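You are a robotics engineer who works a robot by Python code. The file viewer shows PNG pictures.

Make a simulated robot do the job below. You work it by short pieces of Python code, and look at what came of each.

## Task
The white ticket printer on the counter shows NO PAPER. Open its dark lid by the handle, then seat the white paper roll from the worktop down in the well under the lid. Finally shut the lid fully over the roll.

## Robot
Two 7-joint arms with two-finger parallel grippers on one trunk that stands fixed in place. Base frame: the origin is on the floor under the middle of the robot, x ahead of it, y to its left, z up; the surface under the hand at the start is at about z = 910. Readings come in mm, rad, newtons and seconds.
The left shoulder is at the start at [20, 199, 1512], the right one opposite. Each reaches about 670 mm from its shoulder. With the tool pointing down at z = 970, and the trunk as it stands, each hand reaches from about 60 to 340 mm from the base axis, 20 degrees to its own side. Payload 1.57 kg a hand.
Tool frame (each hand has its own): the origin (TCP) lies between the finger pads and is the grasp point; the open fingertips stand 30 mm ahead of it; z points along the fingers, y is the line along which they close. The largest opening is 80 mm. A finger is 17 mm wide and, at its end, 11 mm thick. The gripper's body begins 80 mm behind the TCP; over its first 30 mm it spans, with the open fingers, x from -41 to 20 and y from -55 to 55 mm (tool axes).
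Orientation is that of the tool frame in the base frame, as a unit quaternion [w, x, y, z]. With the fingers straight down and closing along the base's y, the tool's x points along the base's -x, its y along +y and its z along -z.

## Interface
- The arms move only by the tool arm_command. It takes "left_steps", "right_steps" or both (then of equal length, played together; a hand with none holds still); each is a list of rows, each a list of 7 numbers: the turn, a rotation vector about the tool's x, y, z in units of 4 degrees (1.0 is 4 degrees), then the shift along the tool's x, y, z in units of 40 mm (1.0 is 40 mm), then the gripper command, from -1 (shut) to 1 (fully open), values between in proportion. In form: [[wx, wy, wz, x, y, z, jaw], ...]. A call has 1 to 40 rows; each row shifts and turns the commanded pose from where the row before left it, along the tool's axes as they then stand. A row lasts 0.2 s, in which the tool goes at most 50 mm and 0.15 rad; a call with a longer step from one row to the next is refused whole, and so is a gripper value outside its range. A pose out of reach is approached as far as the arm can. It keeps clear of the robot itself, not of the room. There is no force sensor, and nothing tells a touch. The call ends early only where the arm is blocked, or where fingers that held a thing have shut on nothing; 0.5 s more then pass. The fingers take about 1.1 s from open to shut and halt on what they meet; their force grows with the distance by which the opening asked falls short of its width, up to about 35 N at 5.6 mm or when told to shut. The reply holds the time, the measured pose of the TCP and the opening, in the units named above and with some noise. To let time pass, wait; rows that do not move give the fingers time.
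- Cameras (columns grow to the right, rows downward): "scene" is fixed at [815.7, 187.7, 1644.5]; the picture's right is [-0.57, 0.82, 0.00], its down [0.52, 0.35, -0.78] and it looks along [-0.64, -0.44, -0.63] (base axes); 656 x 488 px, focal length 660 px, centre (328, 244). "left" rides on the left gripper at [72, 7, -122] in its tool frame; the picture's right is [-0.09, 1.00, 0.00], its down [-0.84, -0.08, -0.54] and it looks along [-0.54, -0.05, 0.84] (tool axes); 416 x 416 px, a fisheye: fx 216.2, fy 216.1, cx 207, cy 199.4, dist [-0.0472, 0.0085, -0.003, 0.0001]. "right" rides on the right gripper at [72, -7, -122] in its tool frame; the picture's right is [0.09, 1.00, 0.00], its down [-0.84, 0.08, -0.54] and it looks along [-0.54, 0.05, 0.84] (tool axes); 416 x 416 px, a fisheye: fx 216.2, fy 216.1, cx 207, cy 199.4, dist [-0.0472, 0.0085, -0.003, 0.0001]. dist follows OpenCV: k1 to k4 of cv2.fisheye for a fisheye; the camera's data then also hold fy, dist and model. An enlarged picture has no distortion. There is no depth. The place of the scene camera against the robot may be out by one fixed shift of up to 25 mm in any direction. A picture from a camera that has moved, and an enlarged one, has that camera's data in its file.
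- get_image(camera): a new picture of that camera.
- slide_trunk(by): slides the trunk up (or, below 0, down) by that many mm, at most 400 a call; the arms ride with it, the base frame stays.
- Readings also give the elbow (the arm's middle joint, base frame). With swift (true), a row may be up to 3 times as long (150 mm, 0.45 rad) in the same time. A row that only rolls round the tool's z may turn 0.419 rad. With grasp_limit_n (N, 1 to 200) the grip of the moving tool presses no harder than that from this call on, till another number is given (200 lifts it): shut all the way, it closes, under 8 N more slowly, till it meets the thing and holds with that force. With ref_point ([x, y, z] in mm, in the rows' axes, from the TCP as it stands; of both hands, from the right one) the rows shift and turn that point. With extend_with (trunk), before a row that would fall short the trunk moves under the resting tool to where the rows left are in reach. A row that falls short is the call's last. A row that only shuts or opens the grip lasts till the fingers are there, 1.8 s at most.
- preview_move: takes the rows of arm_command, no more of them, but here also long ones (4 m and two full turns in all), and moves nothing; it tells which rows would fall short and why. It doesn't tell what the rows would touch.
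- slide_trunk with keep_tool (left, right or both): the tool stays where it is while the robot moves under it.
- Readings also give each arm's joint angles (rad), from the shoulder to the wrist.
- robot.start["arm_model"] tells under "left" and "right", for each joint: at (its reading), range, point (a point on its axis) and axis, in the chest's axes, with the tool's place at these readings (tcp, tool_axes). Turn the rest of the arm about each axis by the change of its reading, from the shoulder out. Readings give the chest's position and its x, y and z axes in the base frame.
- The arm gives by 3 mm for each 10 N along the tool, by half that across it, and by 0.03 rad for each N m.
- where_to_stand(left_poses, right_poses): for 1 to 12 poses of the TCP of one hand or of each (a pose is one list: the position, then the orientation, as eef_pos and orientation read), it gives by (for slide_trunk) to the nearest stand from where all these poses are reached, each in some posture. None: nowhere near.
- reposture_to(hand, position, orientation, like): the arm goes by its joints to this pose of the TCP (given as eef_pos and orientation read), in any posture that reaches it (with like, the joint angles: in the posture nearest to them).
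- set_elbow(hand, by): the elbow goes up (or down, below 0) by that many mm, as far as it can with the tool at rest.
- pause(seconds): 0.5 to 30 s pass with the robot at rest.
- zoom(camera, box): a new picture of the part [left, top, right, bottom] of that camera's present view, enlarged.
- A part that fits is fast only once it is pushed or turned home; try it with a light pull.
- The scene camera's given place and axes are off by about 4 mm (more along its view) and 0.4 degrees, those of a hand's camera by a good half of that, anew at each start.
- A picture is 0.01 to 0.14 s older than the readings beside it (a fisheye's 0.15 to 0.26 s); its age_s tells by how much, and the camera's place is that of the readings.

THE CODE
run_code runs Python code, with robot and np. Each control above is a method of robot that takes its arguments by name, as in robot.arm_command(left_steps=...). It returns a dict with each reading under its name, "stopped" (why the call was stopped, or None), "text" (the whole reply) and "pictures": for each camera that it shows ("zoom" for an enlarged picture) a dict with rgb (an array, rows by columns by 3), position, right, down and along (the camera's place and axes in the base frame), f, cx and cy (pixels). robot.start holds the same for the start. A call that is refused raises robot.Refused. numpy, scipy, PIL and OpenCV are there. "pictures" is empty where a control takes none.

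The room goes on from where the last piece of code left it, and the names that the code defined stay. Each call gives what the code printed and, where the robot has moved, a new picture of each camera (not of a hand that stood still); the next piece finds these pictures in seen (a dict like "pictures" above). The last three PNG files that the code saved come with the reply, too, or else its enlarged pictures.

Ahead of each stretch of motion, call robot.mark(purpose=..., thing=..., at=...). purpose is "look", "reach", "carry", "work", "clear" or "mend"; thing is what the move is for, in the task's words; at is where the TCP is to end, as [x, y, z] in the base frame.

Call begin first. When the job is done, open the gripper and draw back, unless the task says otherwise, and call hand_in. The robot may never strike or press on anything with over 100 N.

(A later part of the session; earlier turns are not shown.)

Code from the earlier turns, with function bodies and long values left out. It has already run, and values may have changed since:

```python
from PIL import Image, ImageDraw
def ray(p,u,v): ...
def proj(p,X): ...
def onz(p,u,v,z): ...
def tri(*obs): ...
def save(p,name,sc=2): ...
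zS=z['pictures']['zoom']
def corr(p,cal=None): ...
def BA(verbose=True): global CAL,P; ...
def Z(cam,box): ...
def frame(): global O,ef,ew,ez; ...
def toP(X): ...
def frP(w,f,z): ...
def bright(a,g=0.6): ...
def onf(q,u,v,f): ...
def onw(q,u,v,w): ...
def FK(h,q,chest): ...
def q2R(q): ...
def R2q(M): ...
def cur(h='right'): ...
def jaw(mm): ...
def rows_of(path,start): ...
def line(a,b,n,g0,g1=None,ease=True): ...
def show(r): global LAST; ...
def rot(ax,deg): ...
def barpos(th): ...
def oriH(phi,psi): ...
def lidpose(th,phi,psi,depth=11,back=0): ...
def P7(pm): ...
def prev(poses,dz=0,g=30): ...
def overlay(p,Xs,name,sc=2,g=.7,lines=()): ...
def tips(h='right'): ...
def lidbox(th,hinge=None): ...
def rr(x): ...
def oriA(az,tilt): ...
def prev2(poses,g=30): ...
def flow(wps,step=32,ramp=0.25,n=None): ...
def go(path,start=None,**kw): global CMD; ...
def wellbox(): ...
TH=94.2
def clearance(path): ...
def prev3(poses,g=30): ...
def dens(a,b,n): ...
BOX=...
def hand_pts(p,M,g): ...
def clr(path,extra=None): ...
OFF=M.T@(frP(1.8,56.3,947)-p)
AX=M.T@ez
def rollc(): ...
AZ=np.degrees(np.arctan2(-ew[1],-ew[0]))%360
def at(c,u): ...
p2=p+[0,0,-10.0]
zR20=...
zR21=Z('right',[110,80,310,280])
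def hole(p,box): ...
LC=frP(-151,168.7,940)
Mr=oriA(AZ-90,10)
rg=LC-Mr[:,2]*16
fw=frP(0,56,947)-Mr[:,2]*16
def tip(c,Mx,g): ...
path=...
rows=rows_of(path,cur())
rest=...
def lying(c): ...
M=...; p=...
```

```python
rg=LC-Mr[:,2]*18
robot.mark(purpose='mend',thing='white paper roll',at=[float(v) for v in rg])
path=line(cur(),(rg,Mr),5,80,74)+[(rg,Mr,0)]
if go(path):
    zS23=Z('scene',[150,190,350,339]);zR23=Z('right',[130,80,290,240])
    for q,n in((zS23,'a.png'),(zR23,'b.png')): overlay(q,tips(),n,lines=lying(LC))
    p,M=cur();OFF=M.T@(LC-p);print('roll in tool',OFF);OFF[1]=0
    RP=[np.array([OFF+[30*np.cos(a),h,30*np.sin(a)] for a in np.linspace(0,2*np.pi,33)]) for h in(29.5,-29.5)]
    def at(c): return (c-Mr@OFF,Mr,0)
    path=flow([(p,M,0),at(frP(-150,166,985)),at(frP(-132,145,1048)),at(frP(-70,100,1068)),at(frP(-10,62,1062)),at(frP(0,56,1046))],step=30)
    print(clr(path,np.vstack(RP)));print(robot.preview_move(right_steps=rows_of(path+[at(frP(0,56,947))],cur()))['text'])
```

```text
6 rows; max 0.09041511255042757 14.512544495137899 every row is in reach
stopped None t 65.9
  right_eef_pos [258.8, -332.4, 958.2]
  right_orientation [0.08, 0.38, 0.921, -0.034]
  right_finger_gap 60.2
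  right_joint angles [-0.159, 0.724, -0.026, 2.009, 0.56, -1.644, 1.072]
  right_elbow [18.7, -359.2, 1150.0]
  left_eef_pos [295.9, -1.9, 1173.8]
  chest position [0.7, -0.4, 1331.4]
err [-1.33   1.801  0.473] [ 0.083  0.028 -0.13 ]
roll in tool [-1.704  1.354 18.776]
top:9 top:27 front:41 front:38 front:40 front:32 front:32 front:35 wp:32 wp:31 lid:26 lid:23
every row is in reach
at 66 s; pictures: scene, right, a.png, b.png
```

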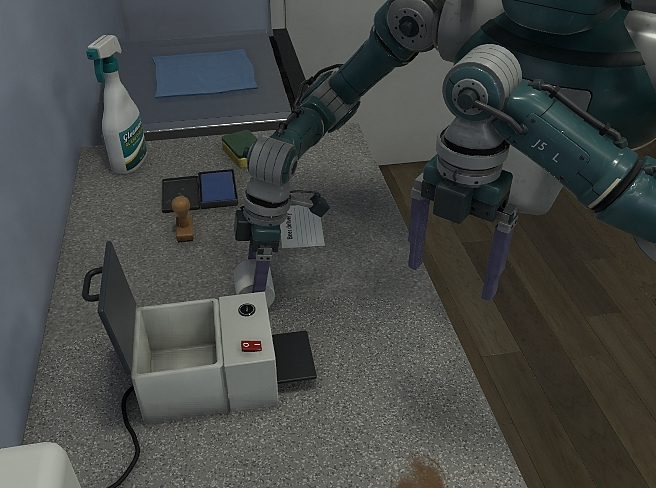

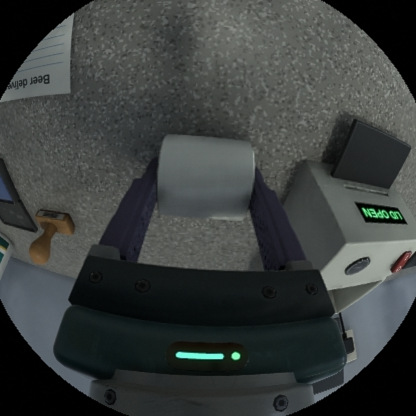

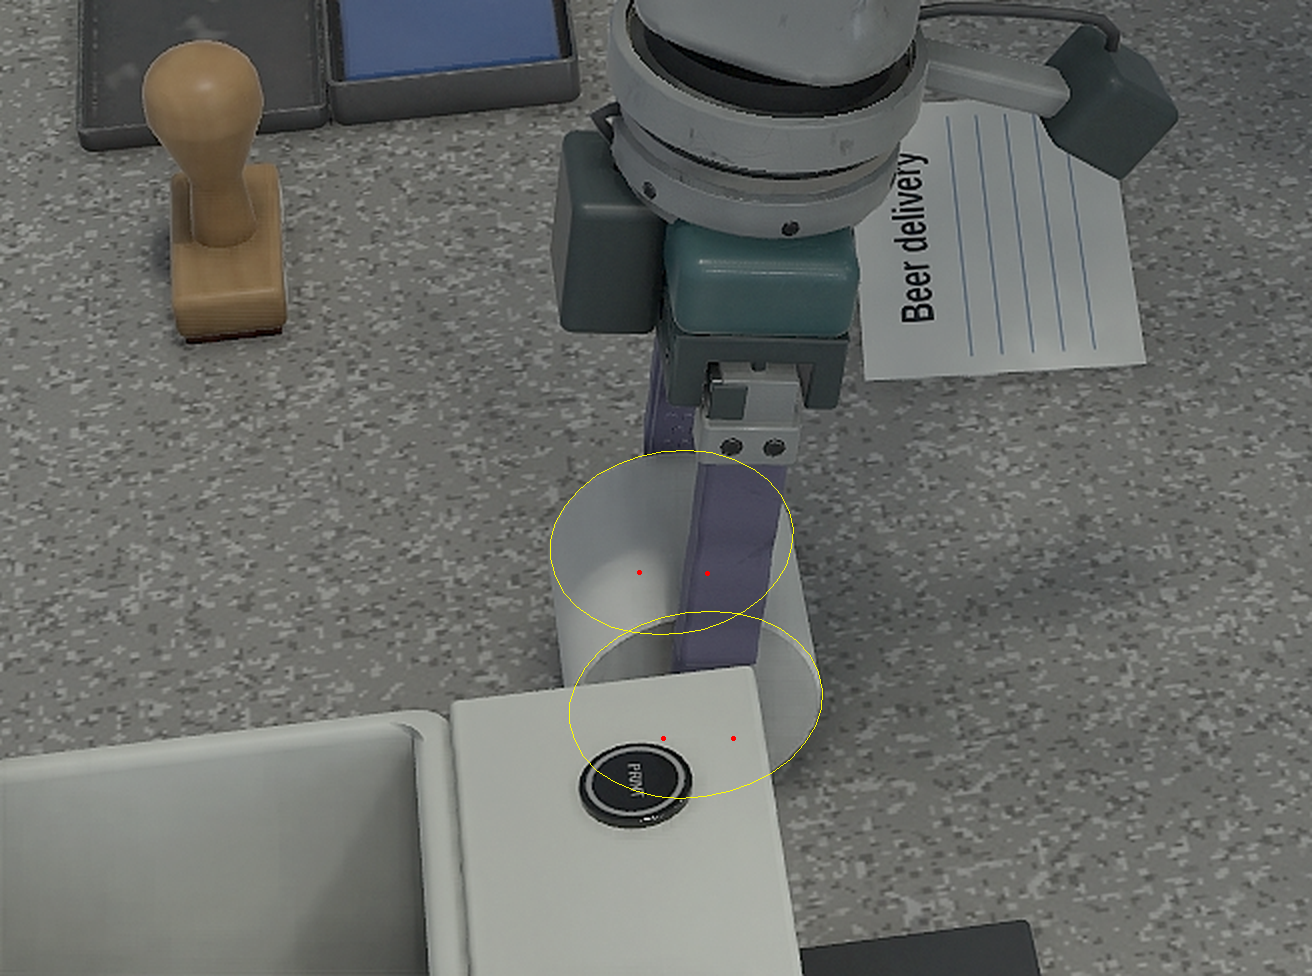

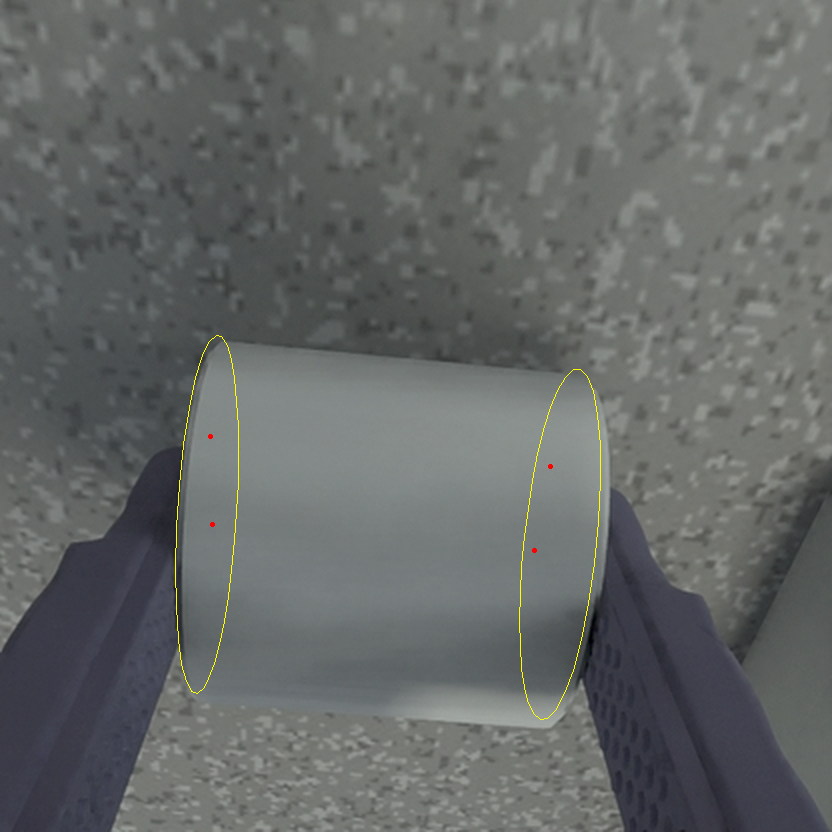

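```python
FW=at(frP(0,56,946.8))[0]
robot.mark(purpose='carry',thing='white paper roll',at=[float(v) for v in FW])
if go(path):
    zS24=Z('scene',[80,250,280,399]);zR24=Z('right',[110,50,310,250])
    for q,n in((zS24,'a.png'),(zR24,'b.png')): overlay(q,tips(),n,lines=rollc()+wellbox())
    p,M=cur();print('centre',toP(p+M@OFF),'axis',M[:,1])
```

```text
12 rows; max 0.07617354128359384 33.1445801240026 every row is in reach
stopped None t 68.7
  right_eef_pos [448.8, -302.5, 1066.0]
  right_orientation [0.08, 0.38, 0.921, -0.034]
  right_finger_gap 60.1
  right_joint angles [1.026, 0.607, -0.761, 1.155, 0.81, -1.698, 1.054]
  right_elbow [207.3, -319.6, 1240.6]
  left_eef_pos [295.8, -1.8, 1173.8]
  chest position [0.6, -0.4, 1330.9]
err [ 3.092 -0.616  1.805] [ 0.083  0.028 -0.13 ]
centre [   3.069   55.393 1047.802] axis [ 0.705  0.709 -0.002]
at 69 s; pictures: scene, right, a.png, b.png
```

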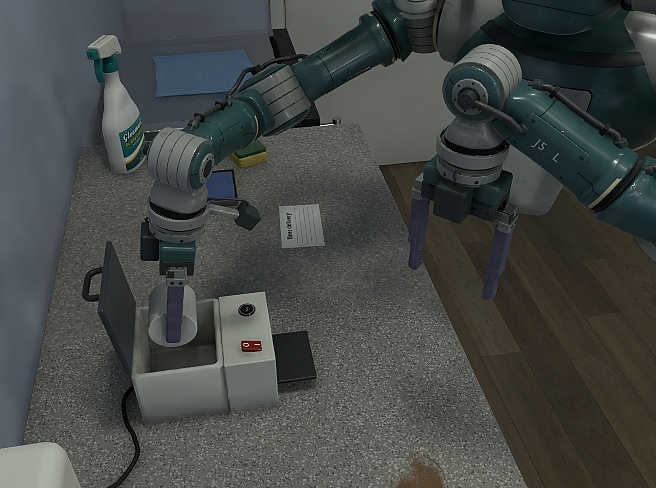

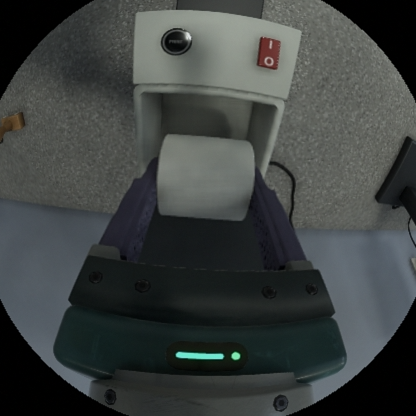

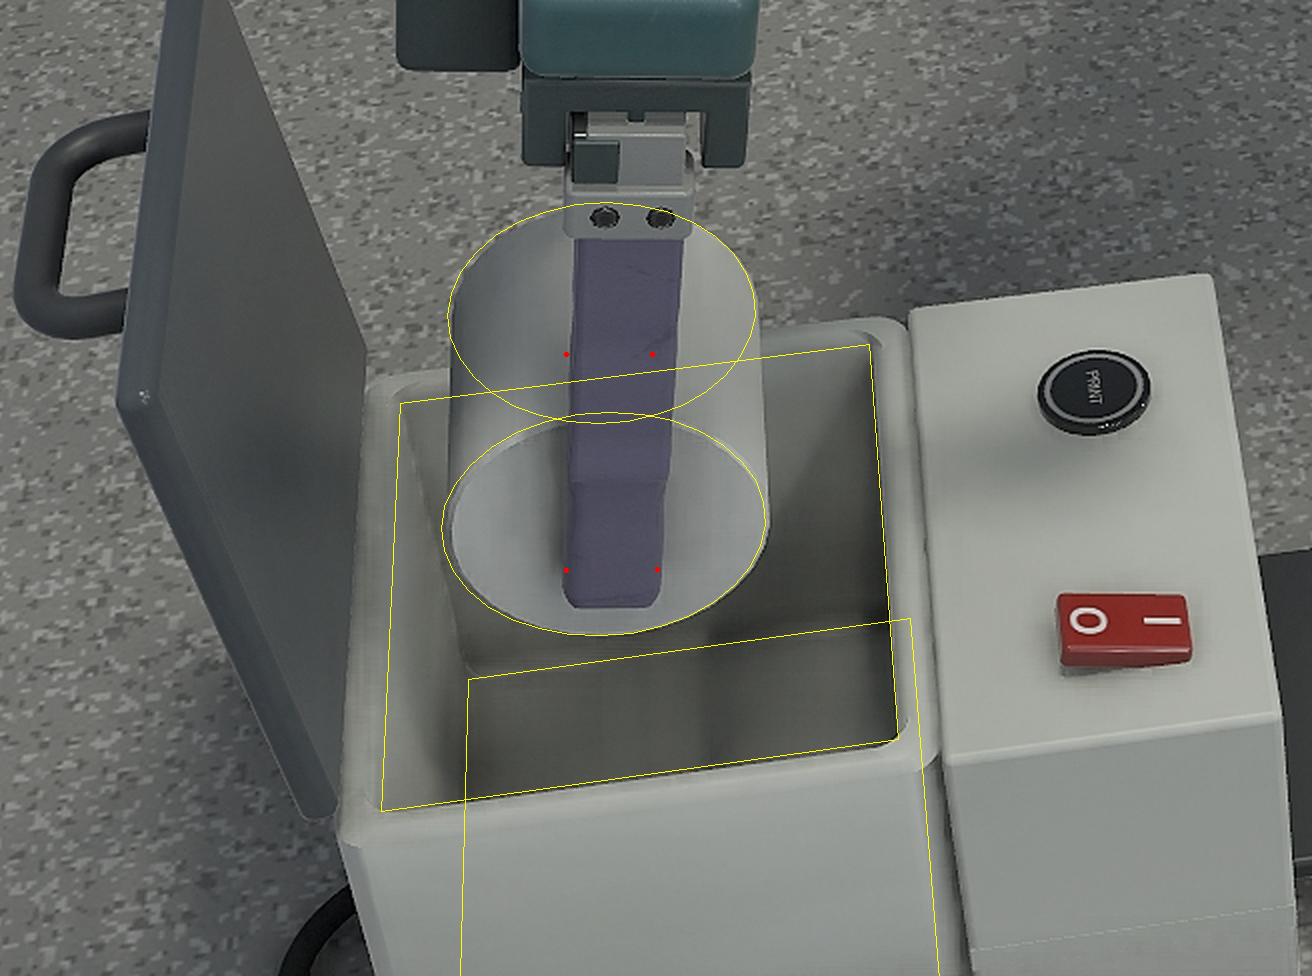

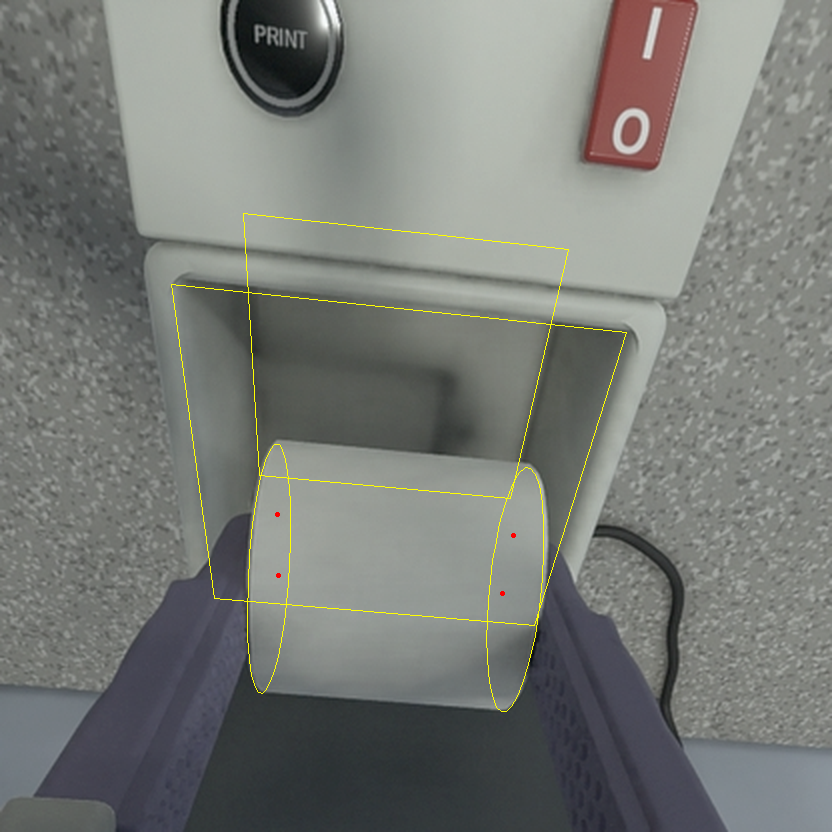

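```python
p,M=cur();E=at(frP(0,56,947))
path=flow([(p,M,0),at(frP(0.3,56,1005)),E],n=9,ramp=.35)+[E,(E[0],E[1],69),(E[0],E[1],69)]
robot.mark(purpose='carry',thing='white paper roll',at=[float(v) for v in E[0]])
if go(path):
    zS25=Z('scene',[80,250,280,399]);zR25=Z('right',[110,70,310,270])
    for q,n in((zS25,'a.png'),(zR25,'b.png')): overlay(q,tips(),n,lines=rollc()+wellbox())
    p,M=cur();print('centre',toP(p+M@OFF),'axis',M[:,1])
```

```text
12 rows; max 0.055029157980185026 15.553338055905105 every row is in reach
stopped None t 71.6
  right_eef_pos [442.8, -306.2, 965.2]
  right_orientation [0.079, 0.38, 0.921, -0.034]
  right_finger_gap 68.3
  right_joint angles [0.885, 0.508, -0.787, 0.895, 0.731, -1.384, 0.983]
  right_elbow [199.7, -297.5, 1207.4]
  left_eef_pos [295.9, -1.8, 1173.8]
  chest position [0.7, -0.4, 1330.9]
err [-3.766  1.015  0.005] [ 0.127  0.133 -0.134]
centre [ -3.804  57.057 946.993] axis [ 0.705  0.709 -0.003]
at 72 s; pictures: scene, right, a.png, b.png
```

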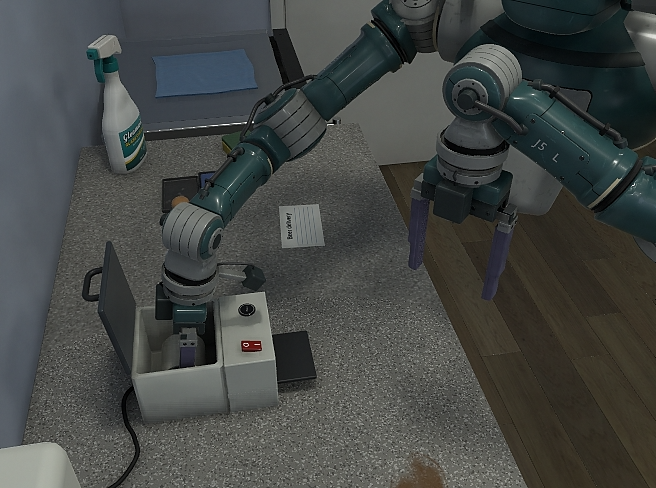

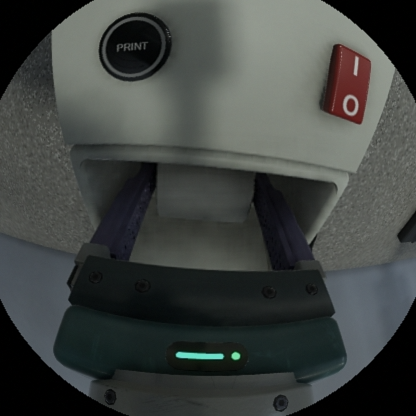

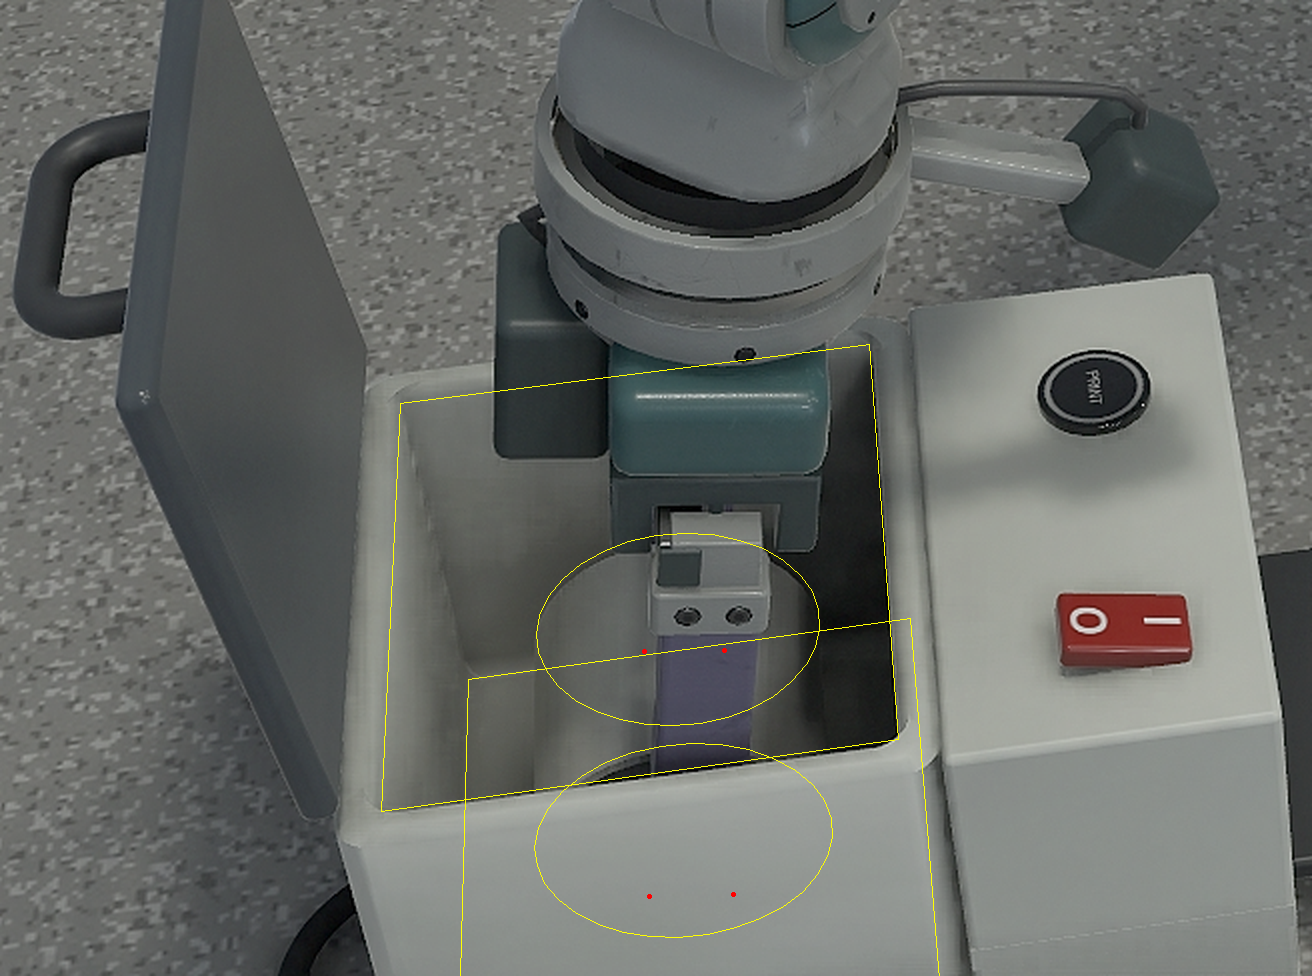

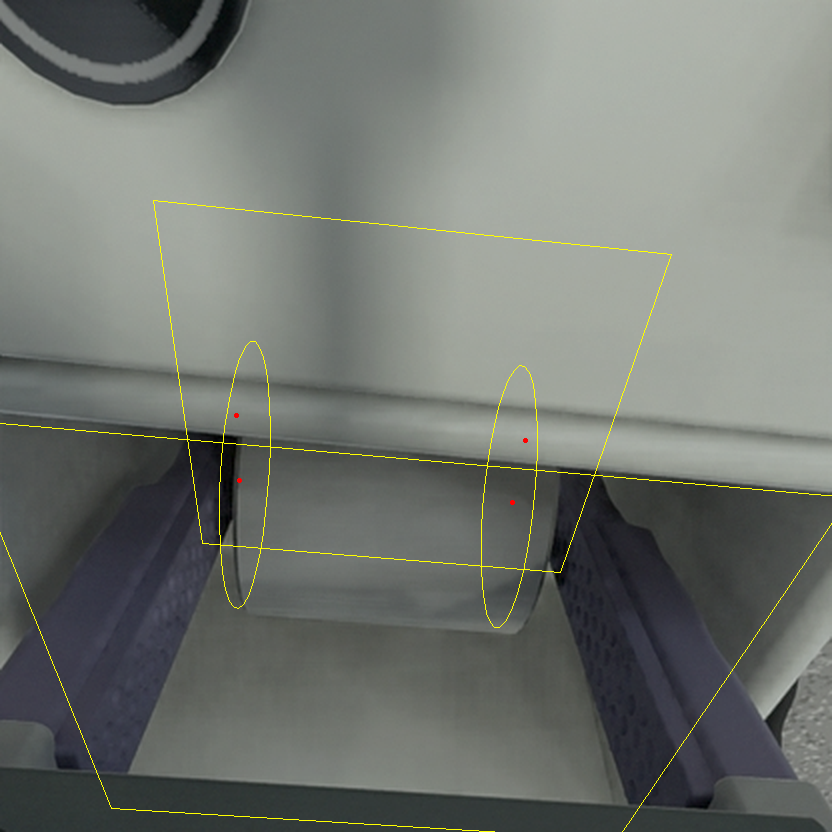

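```python
p,M=cur();TH=94.4
Gp,Gm=lidpose(TH,9.5,28,10);Gp=Gp-Gm[:,1]*1.5
pre=Gp-Gm[:,2]*45
path=flow([(p,M,68.5),(p+[0,0,45]+ew*1.5,M,68.5),(p+[0,0,85]+ew*1.5,M,64),(frP(-12,60,1135),oriA(172,18),30),(frP(-28,18,1175),oriA(213,26)@rot([1,0,0],4),14),(pre-Gm[:,2]*7+ef*7,Gm,14),(pre,Gm,14)],step=32)
print(clr(path))
robot.mark(purpose='reach',thing='lid handle',at=[float(v) for v in Gp])
if go(path):
    zS26=Z('scene',[50,210,300,397]);zR26=Z('right',[170,30,350,210])
    overlay(zS26,[P['print'],barpos(TH)]+tips(),'a.png');overlay(zR26,[barpos(TH)]+tips(),'b.png',lines=lying(frP(-1,56,947)))
    p,M=cur();print('bar in tool',M.T@(barpos(TH)-p))
```

```text
wp:3 wp:3 wp:5 wp:8 wp:20 wp:39 lid:40 lid:36 lid:32 lid:29 lid:26 lid:23 lid:19 lid:18 lid:18 lid:18 lid:19 lid:19 lid:17 lid:14 lid:13 lid:7
22 rows; max 8.445383401475377 24.466527528635183 every row is in reach
stopped None t 76.4
  right_eef_pos [486.8, -387.2, 1166.0]
  right_orientation [0.256, -0.388, 0.885, 0.016]
  right_finger_gap 13.6
  right_joint angles [1.243, 0.831, -0.63, 0.812, 1.239, -1.475, -1.026]
  right_elbow [190.3, -363.1, 1296.3]
  left_eef_pos [295.9, -1.9, 1173.7]
  chest position [0.7, -0.4, 1330.6]
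err [ 0.532  1.392 -0.689] [ 0.349 -0.18  -0.008]
bar in tool [ 0.46   0.405 64.351]
at 76 s; pictures: scene, right, a.png, b.png
```

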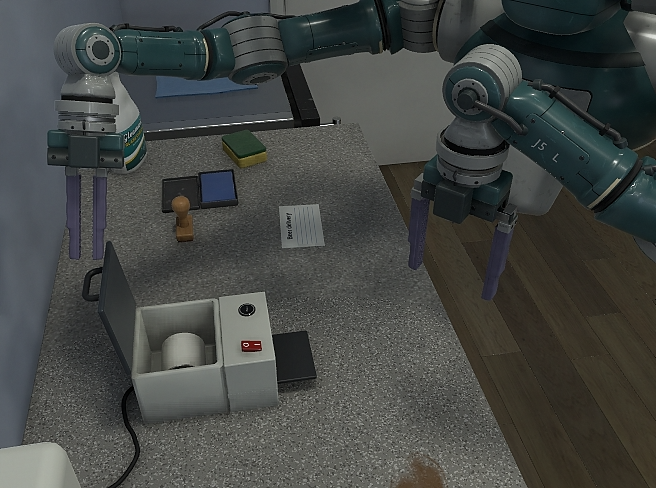

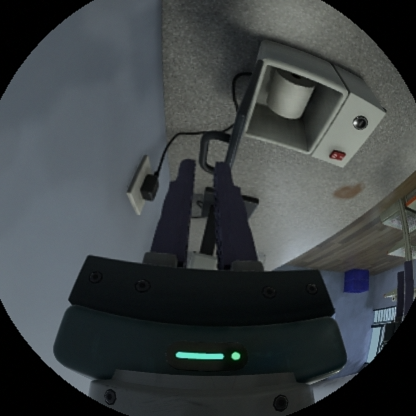

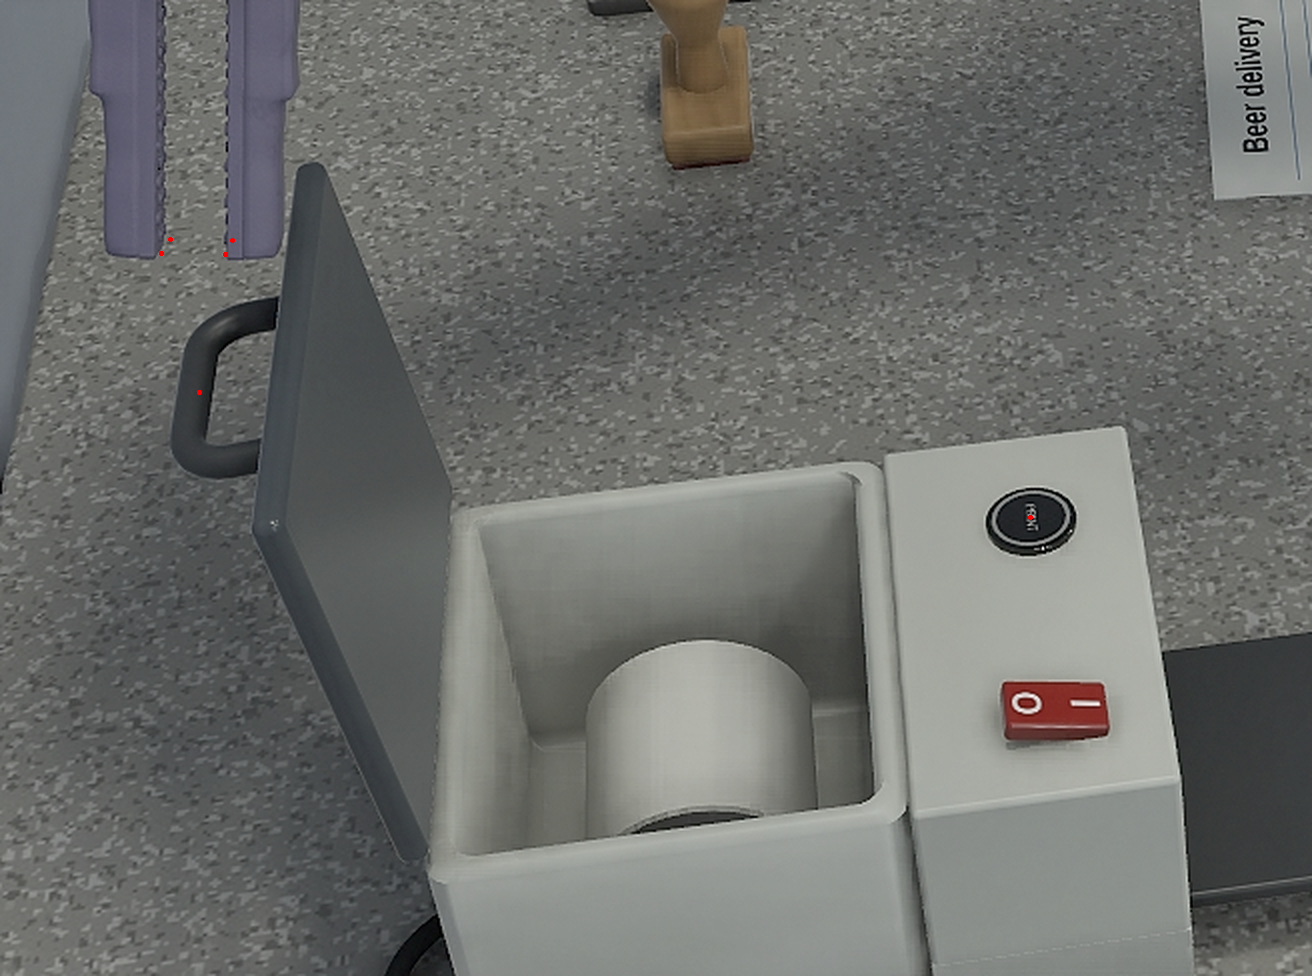

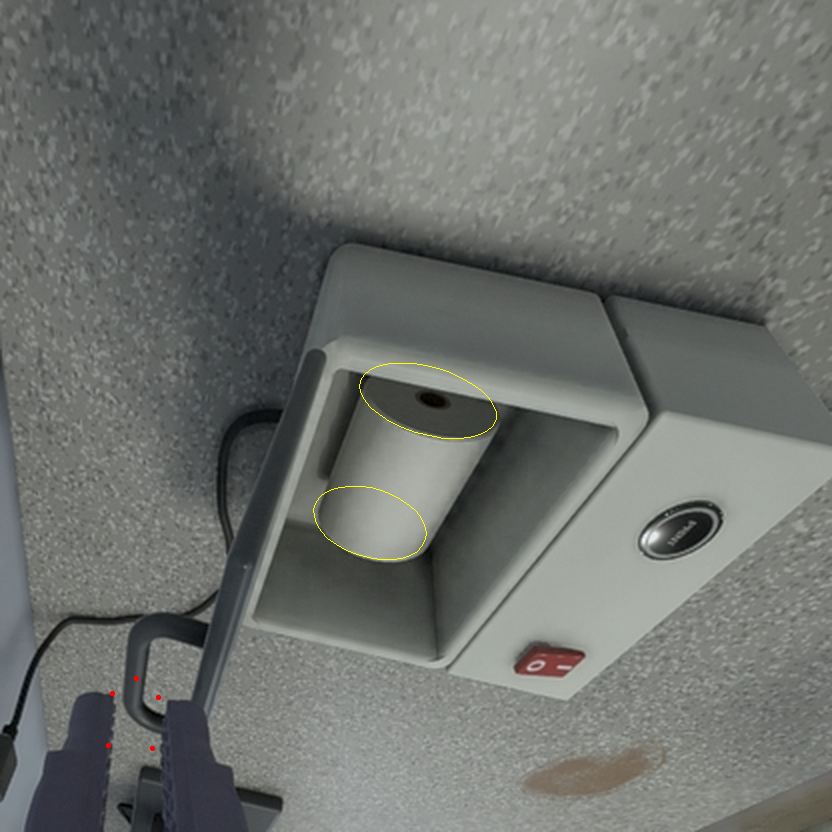

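```python
TH=95.1
Gp,Gm=lidpose(TH,9.5,28,9.5);Gp=Gp-Gm[:,1]*1.3
robot.mark(purpose='reach',thing='lid handle',at=[float(v) for v in Gp])
p,M=cur()
path=flow([(p,M,14),(Gp-Gm[:,2]*25,Gm,14),(Gp,Gm,14)],n=5)+[(Gp,Gm,0)]
if go(path,grasp_limit_n=12):
    zS27=Z('scene',[50,210,200,322]);zR27=Z('right',[160,110,280,230])
    overlay(zS27,[barpos(TH)]+tips(),'a.png');overlay(zR27,[barpos(TH)]+tips(),'b.png')
    p,M=cur();print('bar in tool',M.T@(barpos(TH)-p))
```

```text
6 rows; max 0.2165901574204366 11.043712531255022 every row is in reach
stopped None t 79.0
  right_eef_pos [507.4, -378.9, 1126.4]
  right_orientation [0.252, -0.393, 0.884, 0.019]
  right_finger_gap 7.8
  right_joint angles [1.297, 0.679, -0.656, 0.497, 1.196, -1.353, -1.189]
  right_elbow [214.7, -337.5, 1298.5]
  left_eef_pos [295.9, -1.8, 1173.7]
  chest position [0.6, -0.3, 1330.6]
err [ 0.07   0.178 -1.09 ] [-0.281  0.074 -0.465]
bar in tool [-0.461  0.845 19.548]
at 79 s; pictures: scene, right, a.png, b.png
```

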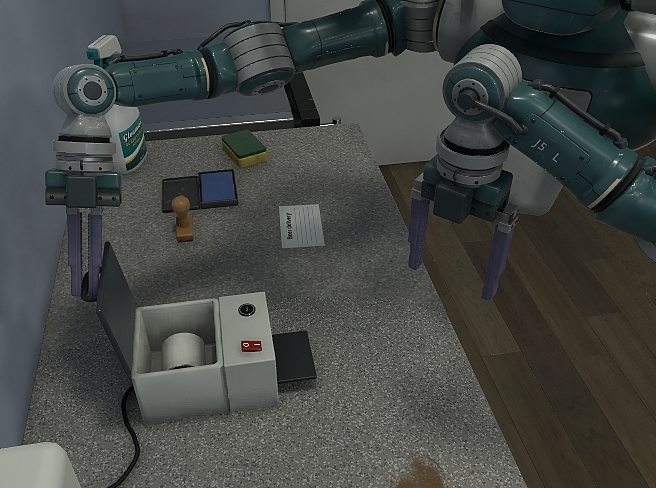

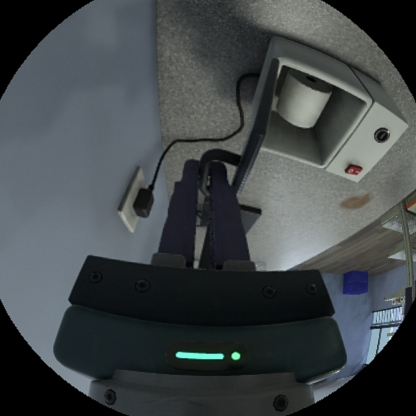

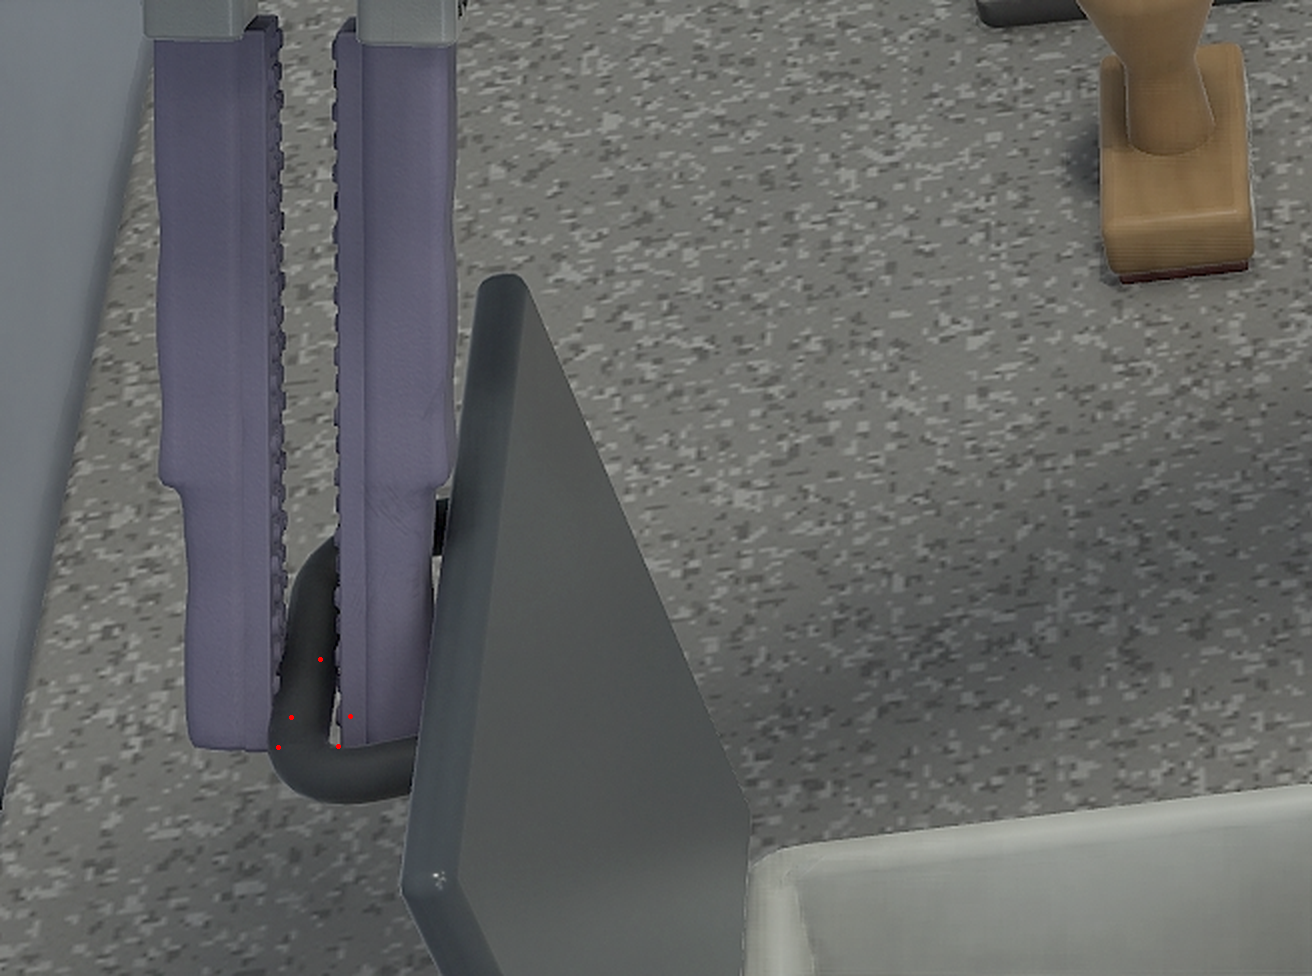

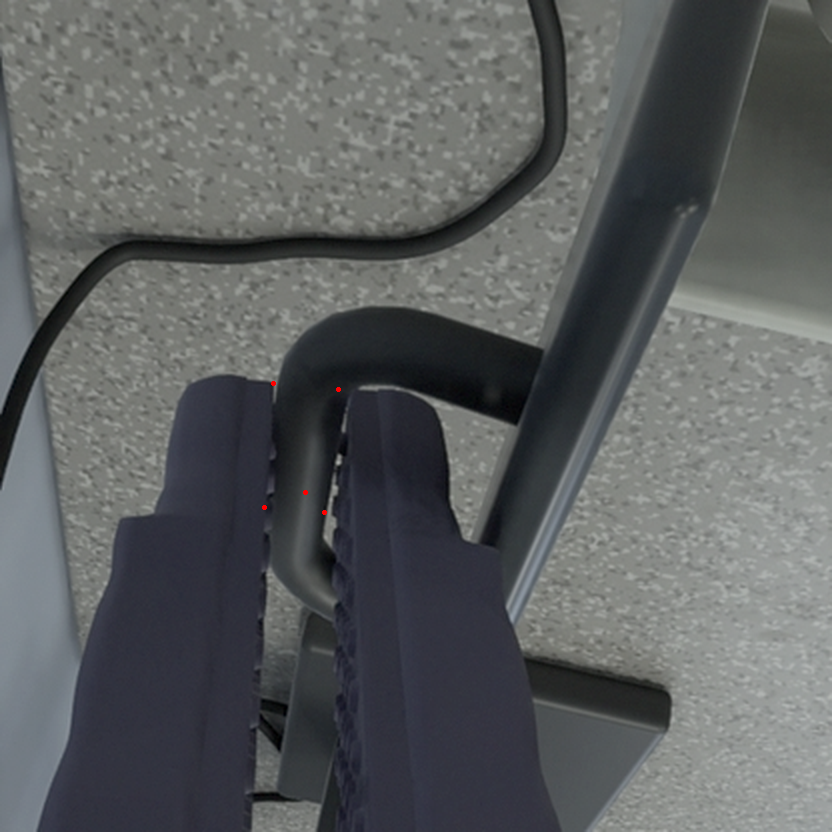

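```python
ths=[93,88,81,73,64,55,46,37,28,20,13,8,4,1,-1.3]
path=[(*lidpose(t,min(14,9.5+4.5*(TH-t)/70),28,10.7),0) for t in ths]
robot.mark(purpose='work',thing='dark lid',at=[float(v) for v in path[-1][0]])
if go(path):
    zS28=Z('scene',[100,230,320,394]);zL28=Z('left',[35,150,125,240])
    overlay(zS28,list(P.values()),'a.png');Image.fromarray(bright(zL28['rgb'],.8)[::-1,::-1]).resize((832,832),Image.LANCZOS).save('b.png')
    p,M=cur();print('bar in tool',M.T@(barpos(0)-p))
```

```text
15 rows; max 0.5785714285714337 16.58244985486197 every row is in reach
stopped None t 82.4
  right_eef_pos [410.4, -280.2, 1051.8]
  right_orientation [0.265, -0.392, 0.881, -0.02]
  right_finger_gap 7.4
  right_joint angles [0.546, 1.075, -0.66, 1.798, 1.059, -1.082, -0.312]
  right_elbow [105.1, -401.1, 1231.2]
  left_eef_pos [295.7, -2.5, 1173.7]
  chest position [0.5, -0.9, 1330.8]
err [ 0.795 -0.326  1.272] [0.298 0.424 0.441]
bar in tool [ 0.12  -0.379 18.093]
at 82 s; pictures: scene, right, a.png, b.png
```

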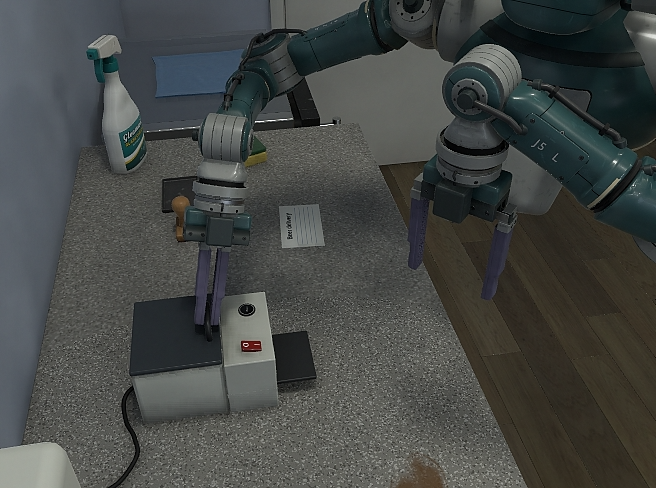

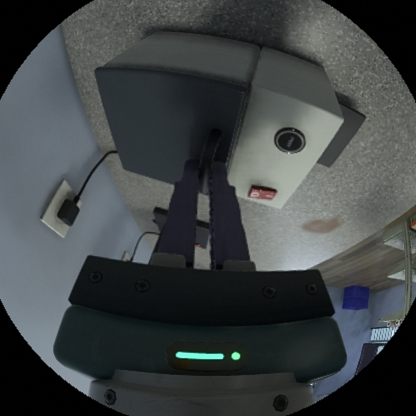

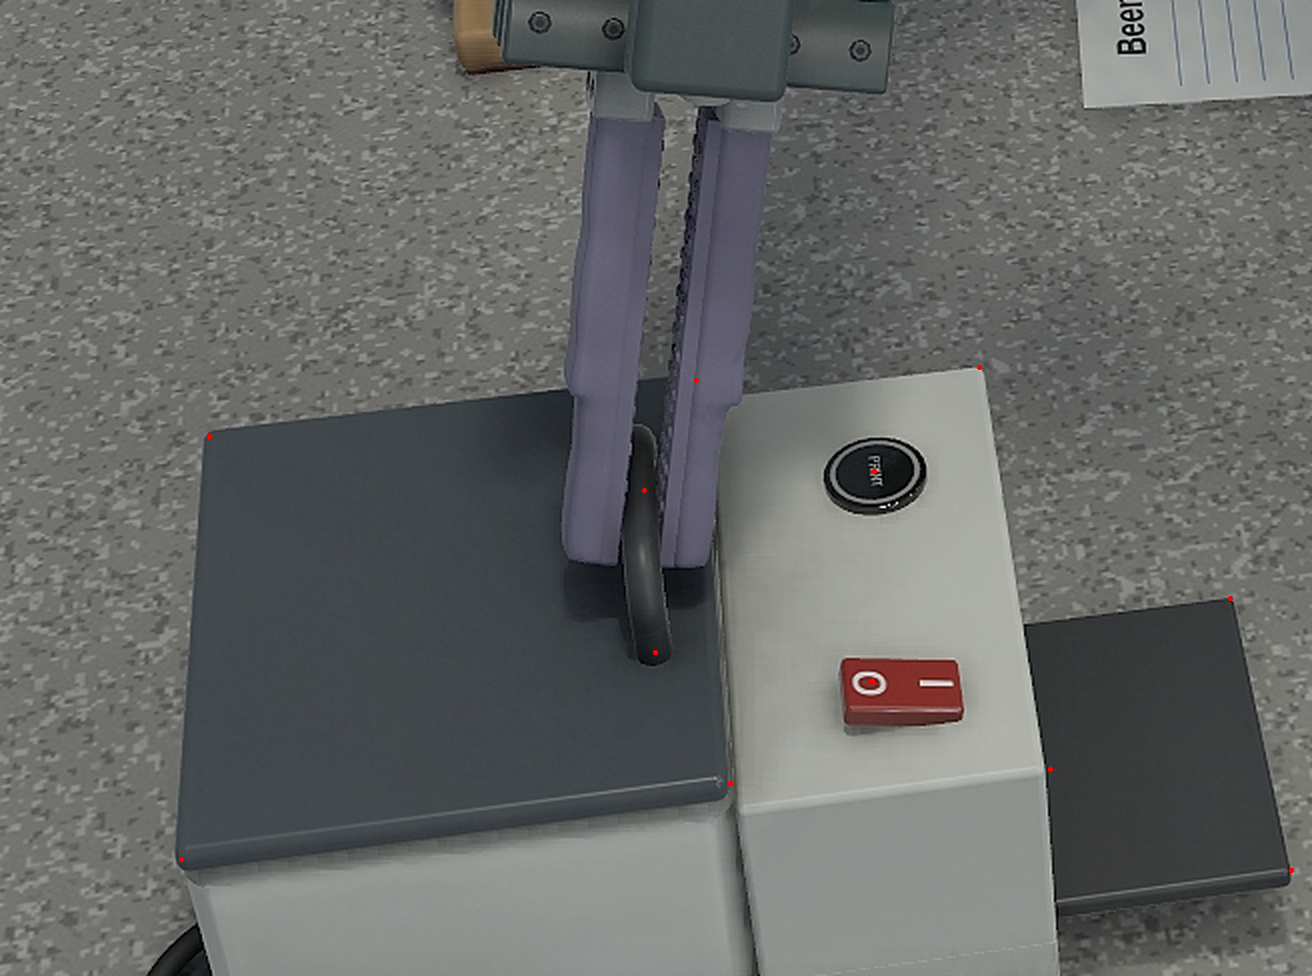

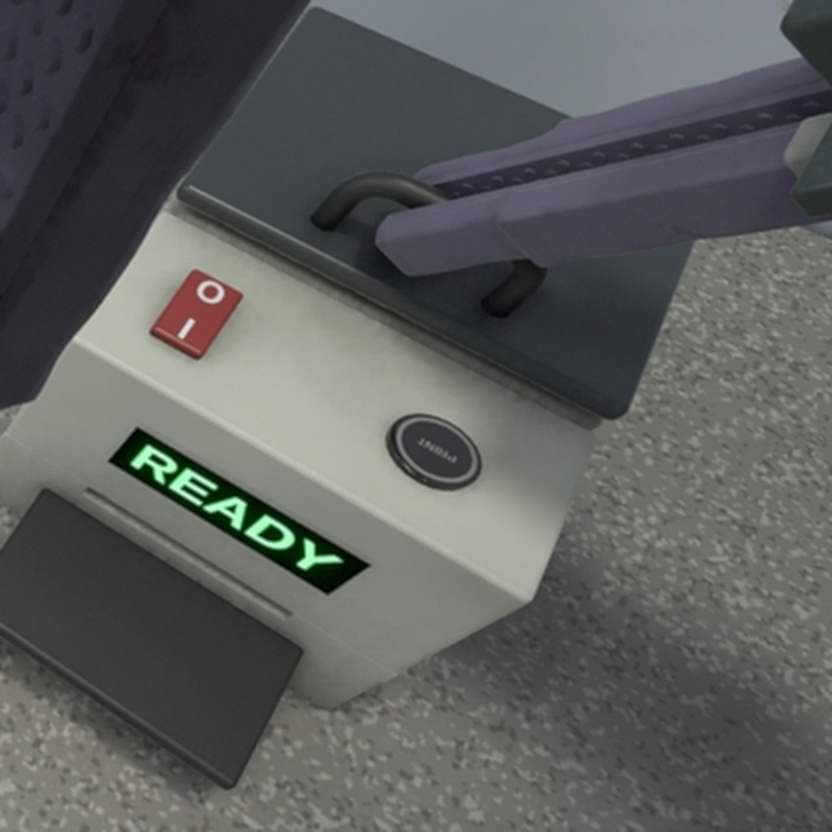

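```python
p,M=cur();E=p-M[:,2]*125
robot.mark(purpose='clear',thing='lid handle',at=[float(v) for v in E])
path=[(p,M,22)]+flow([(p,M,22),(p-M[:,2]*25,M,26),(p-M[:,2]*85,M,80),(E,M,80)],n=7)
if go(path):
    zS29=Z('scene',[110,270,330,435]);zL29=Z('left',[35,150,125,240])
    Image.fromarray(np.hstack([zS['rgb'],zS29['rgb']])).save('a.png');Image.fromarray(bright(zL29['rgb'],.8)[::-1,::-1]).resize((832,832),Image.LANCZOS).save('b.png')
```

```text
8 rows; max 0.0 22.208121827411325 every row is in reach
stopped None t 84.8
  right_eef_pos [349.6, -301.4, 1157.9]
  right_orientation [0.27, -0.39, 0.88, -0.019]
  right_finger_gap 79.9
  right_joint angles [0.504, 1.552, -0.471, 2.143, 1.436, -1.077, -0.22]
  right_elbow [47.7, -438.6, 1327.7]
  left_eef_pos [295.9, -1.9, 1173.7]
  chest position [0.7, -0.4, 1330.8]
err [-0.103  0.605 -1.252] [ 0.187 -0.575  0.199]
at 85 s; pictures: scene, right, a.png, b.png
```

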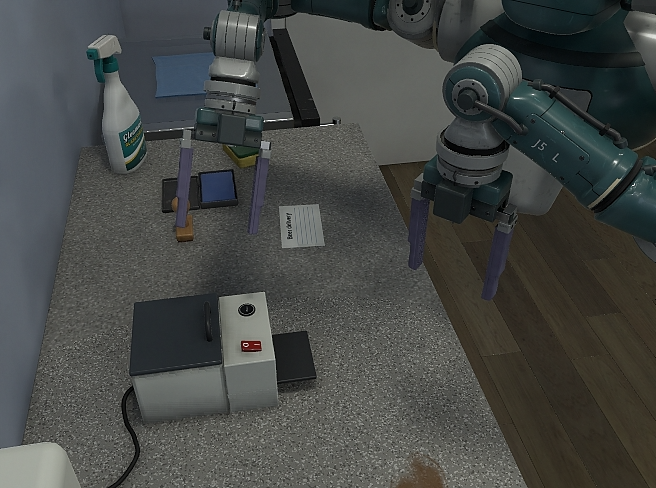

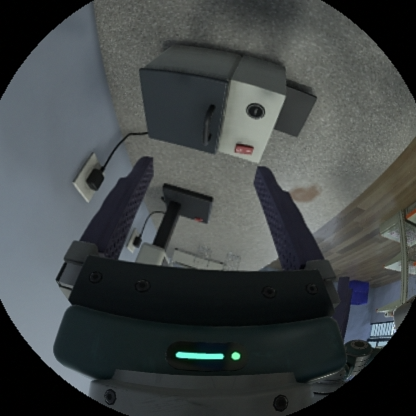

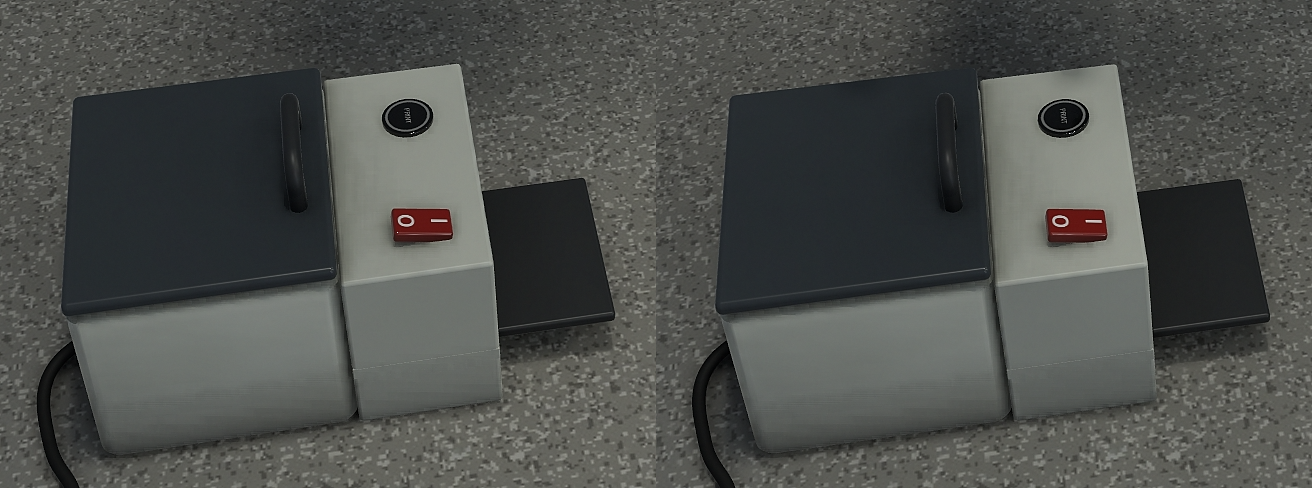

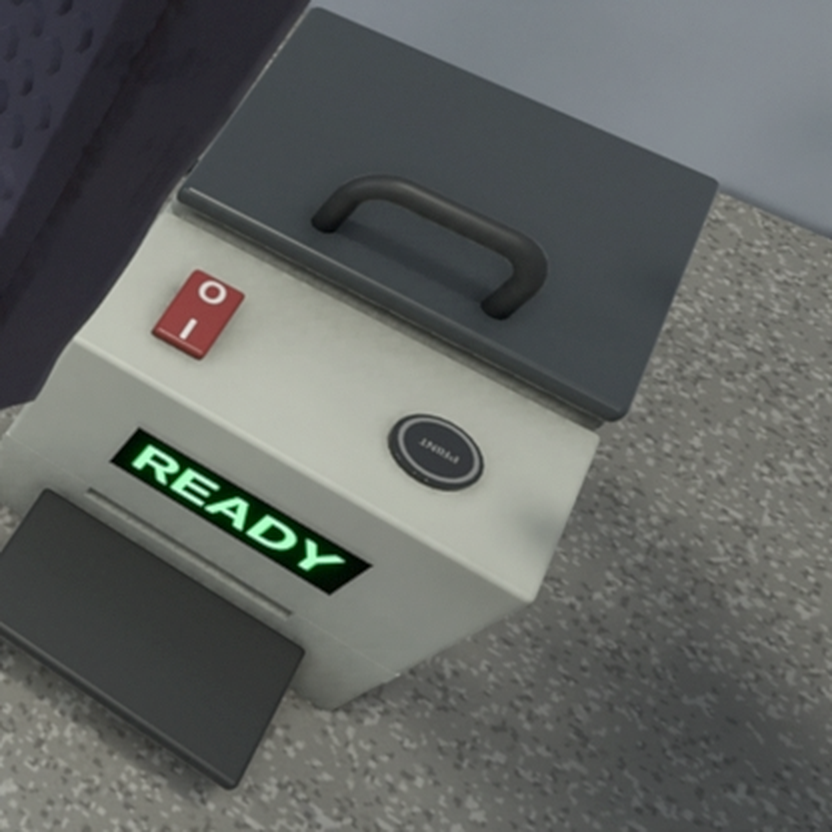

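Request:
hand_in()

```text
Handed in.
```

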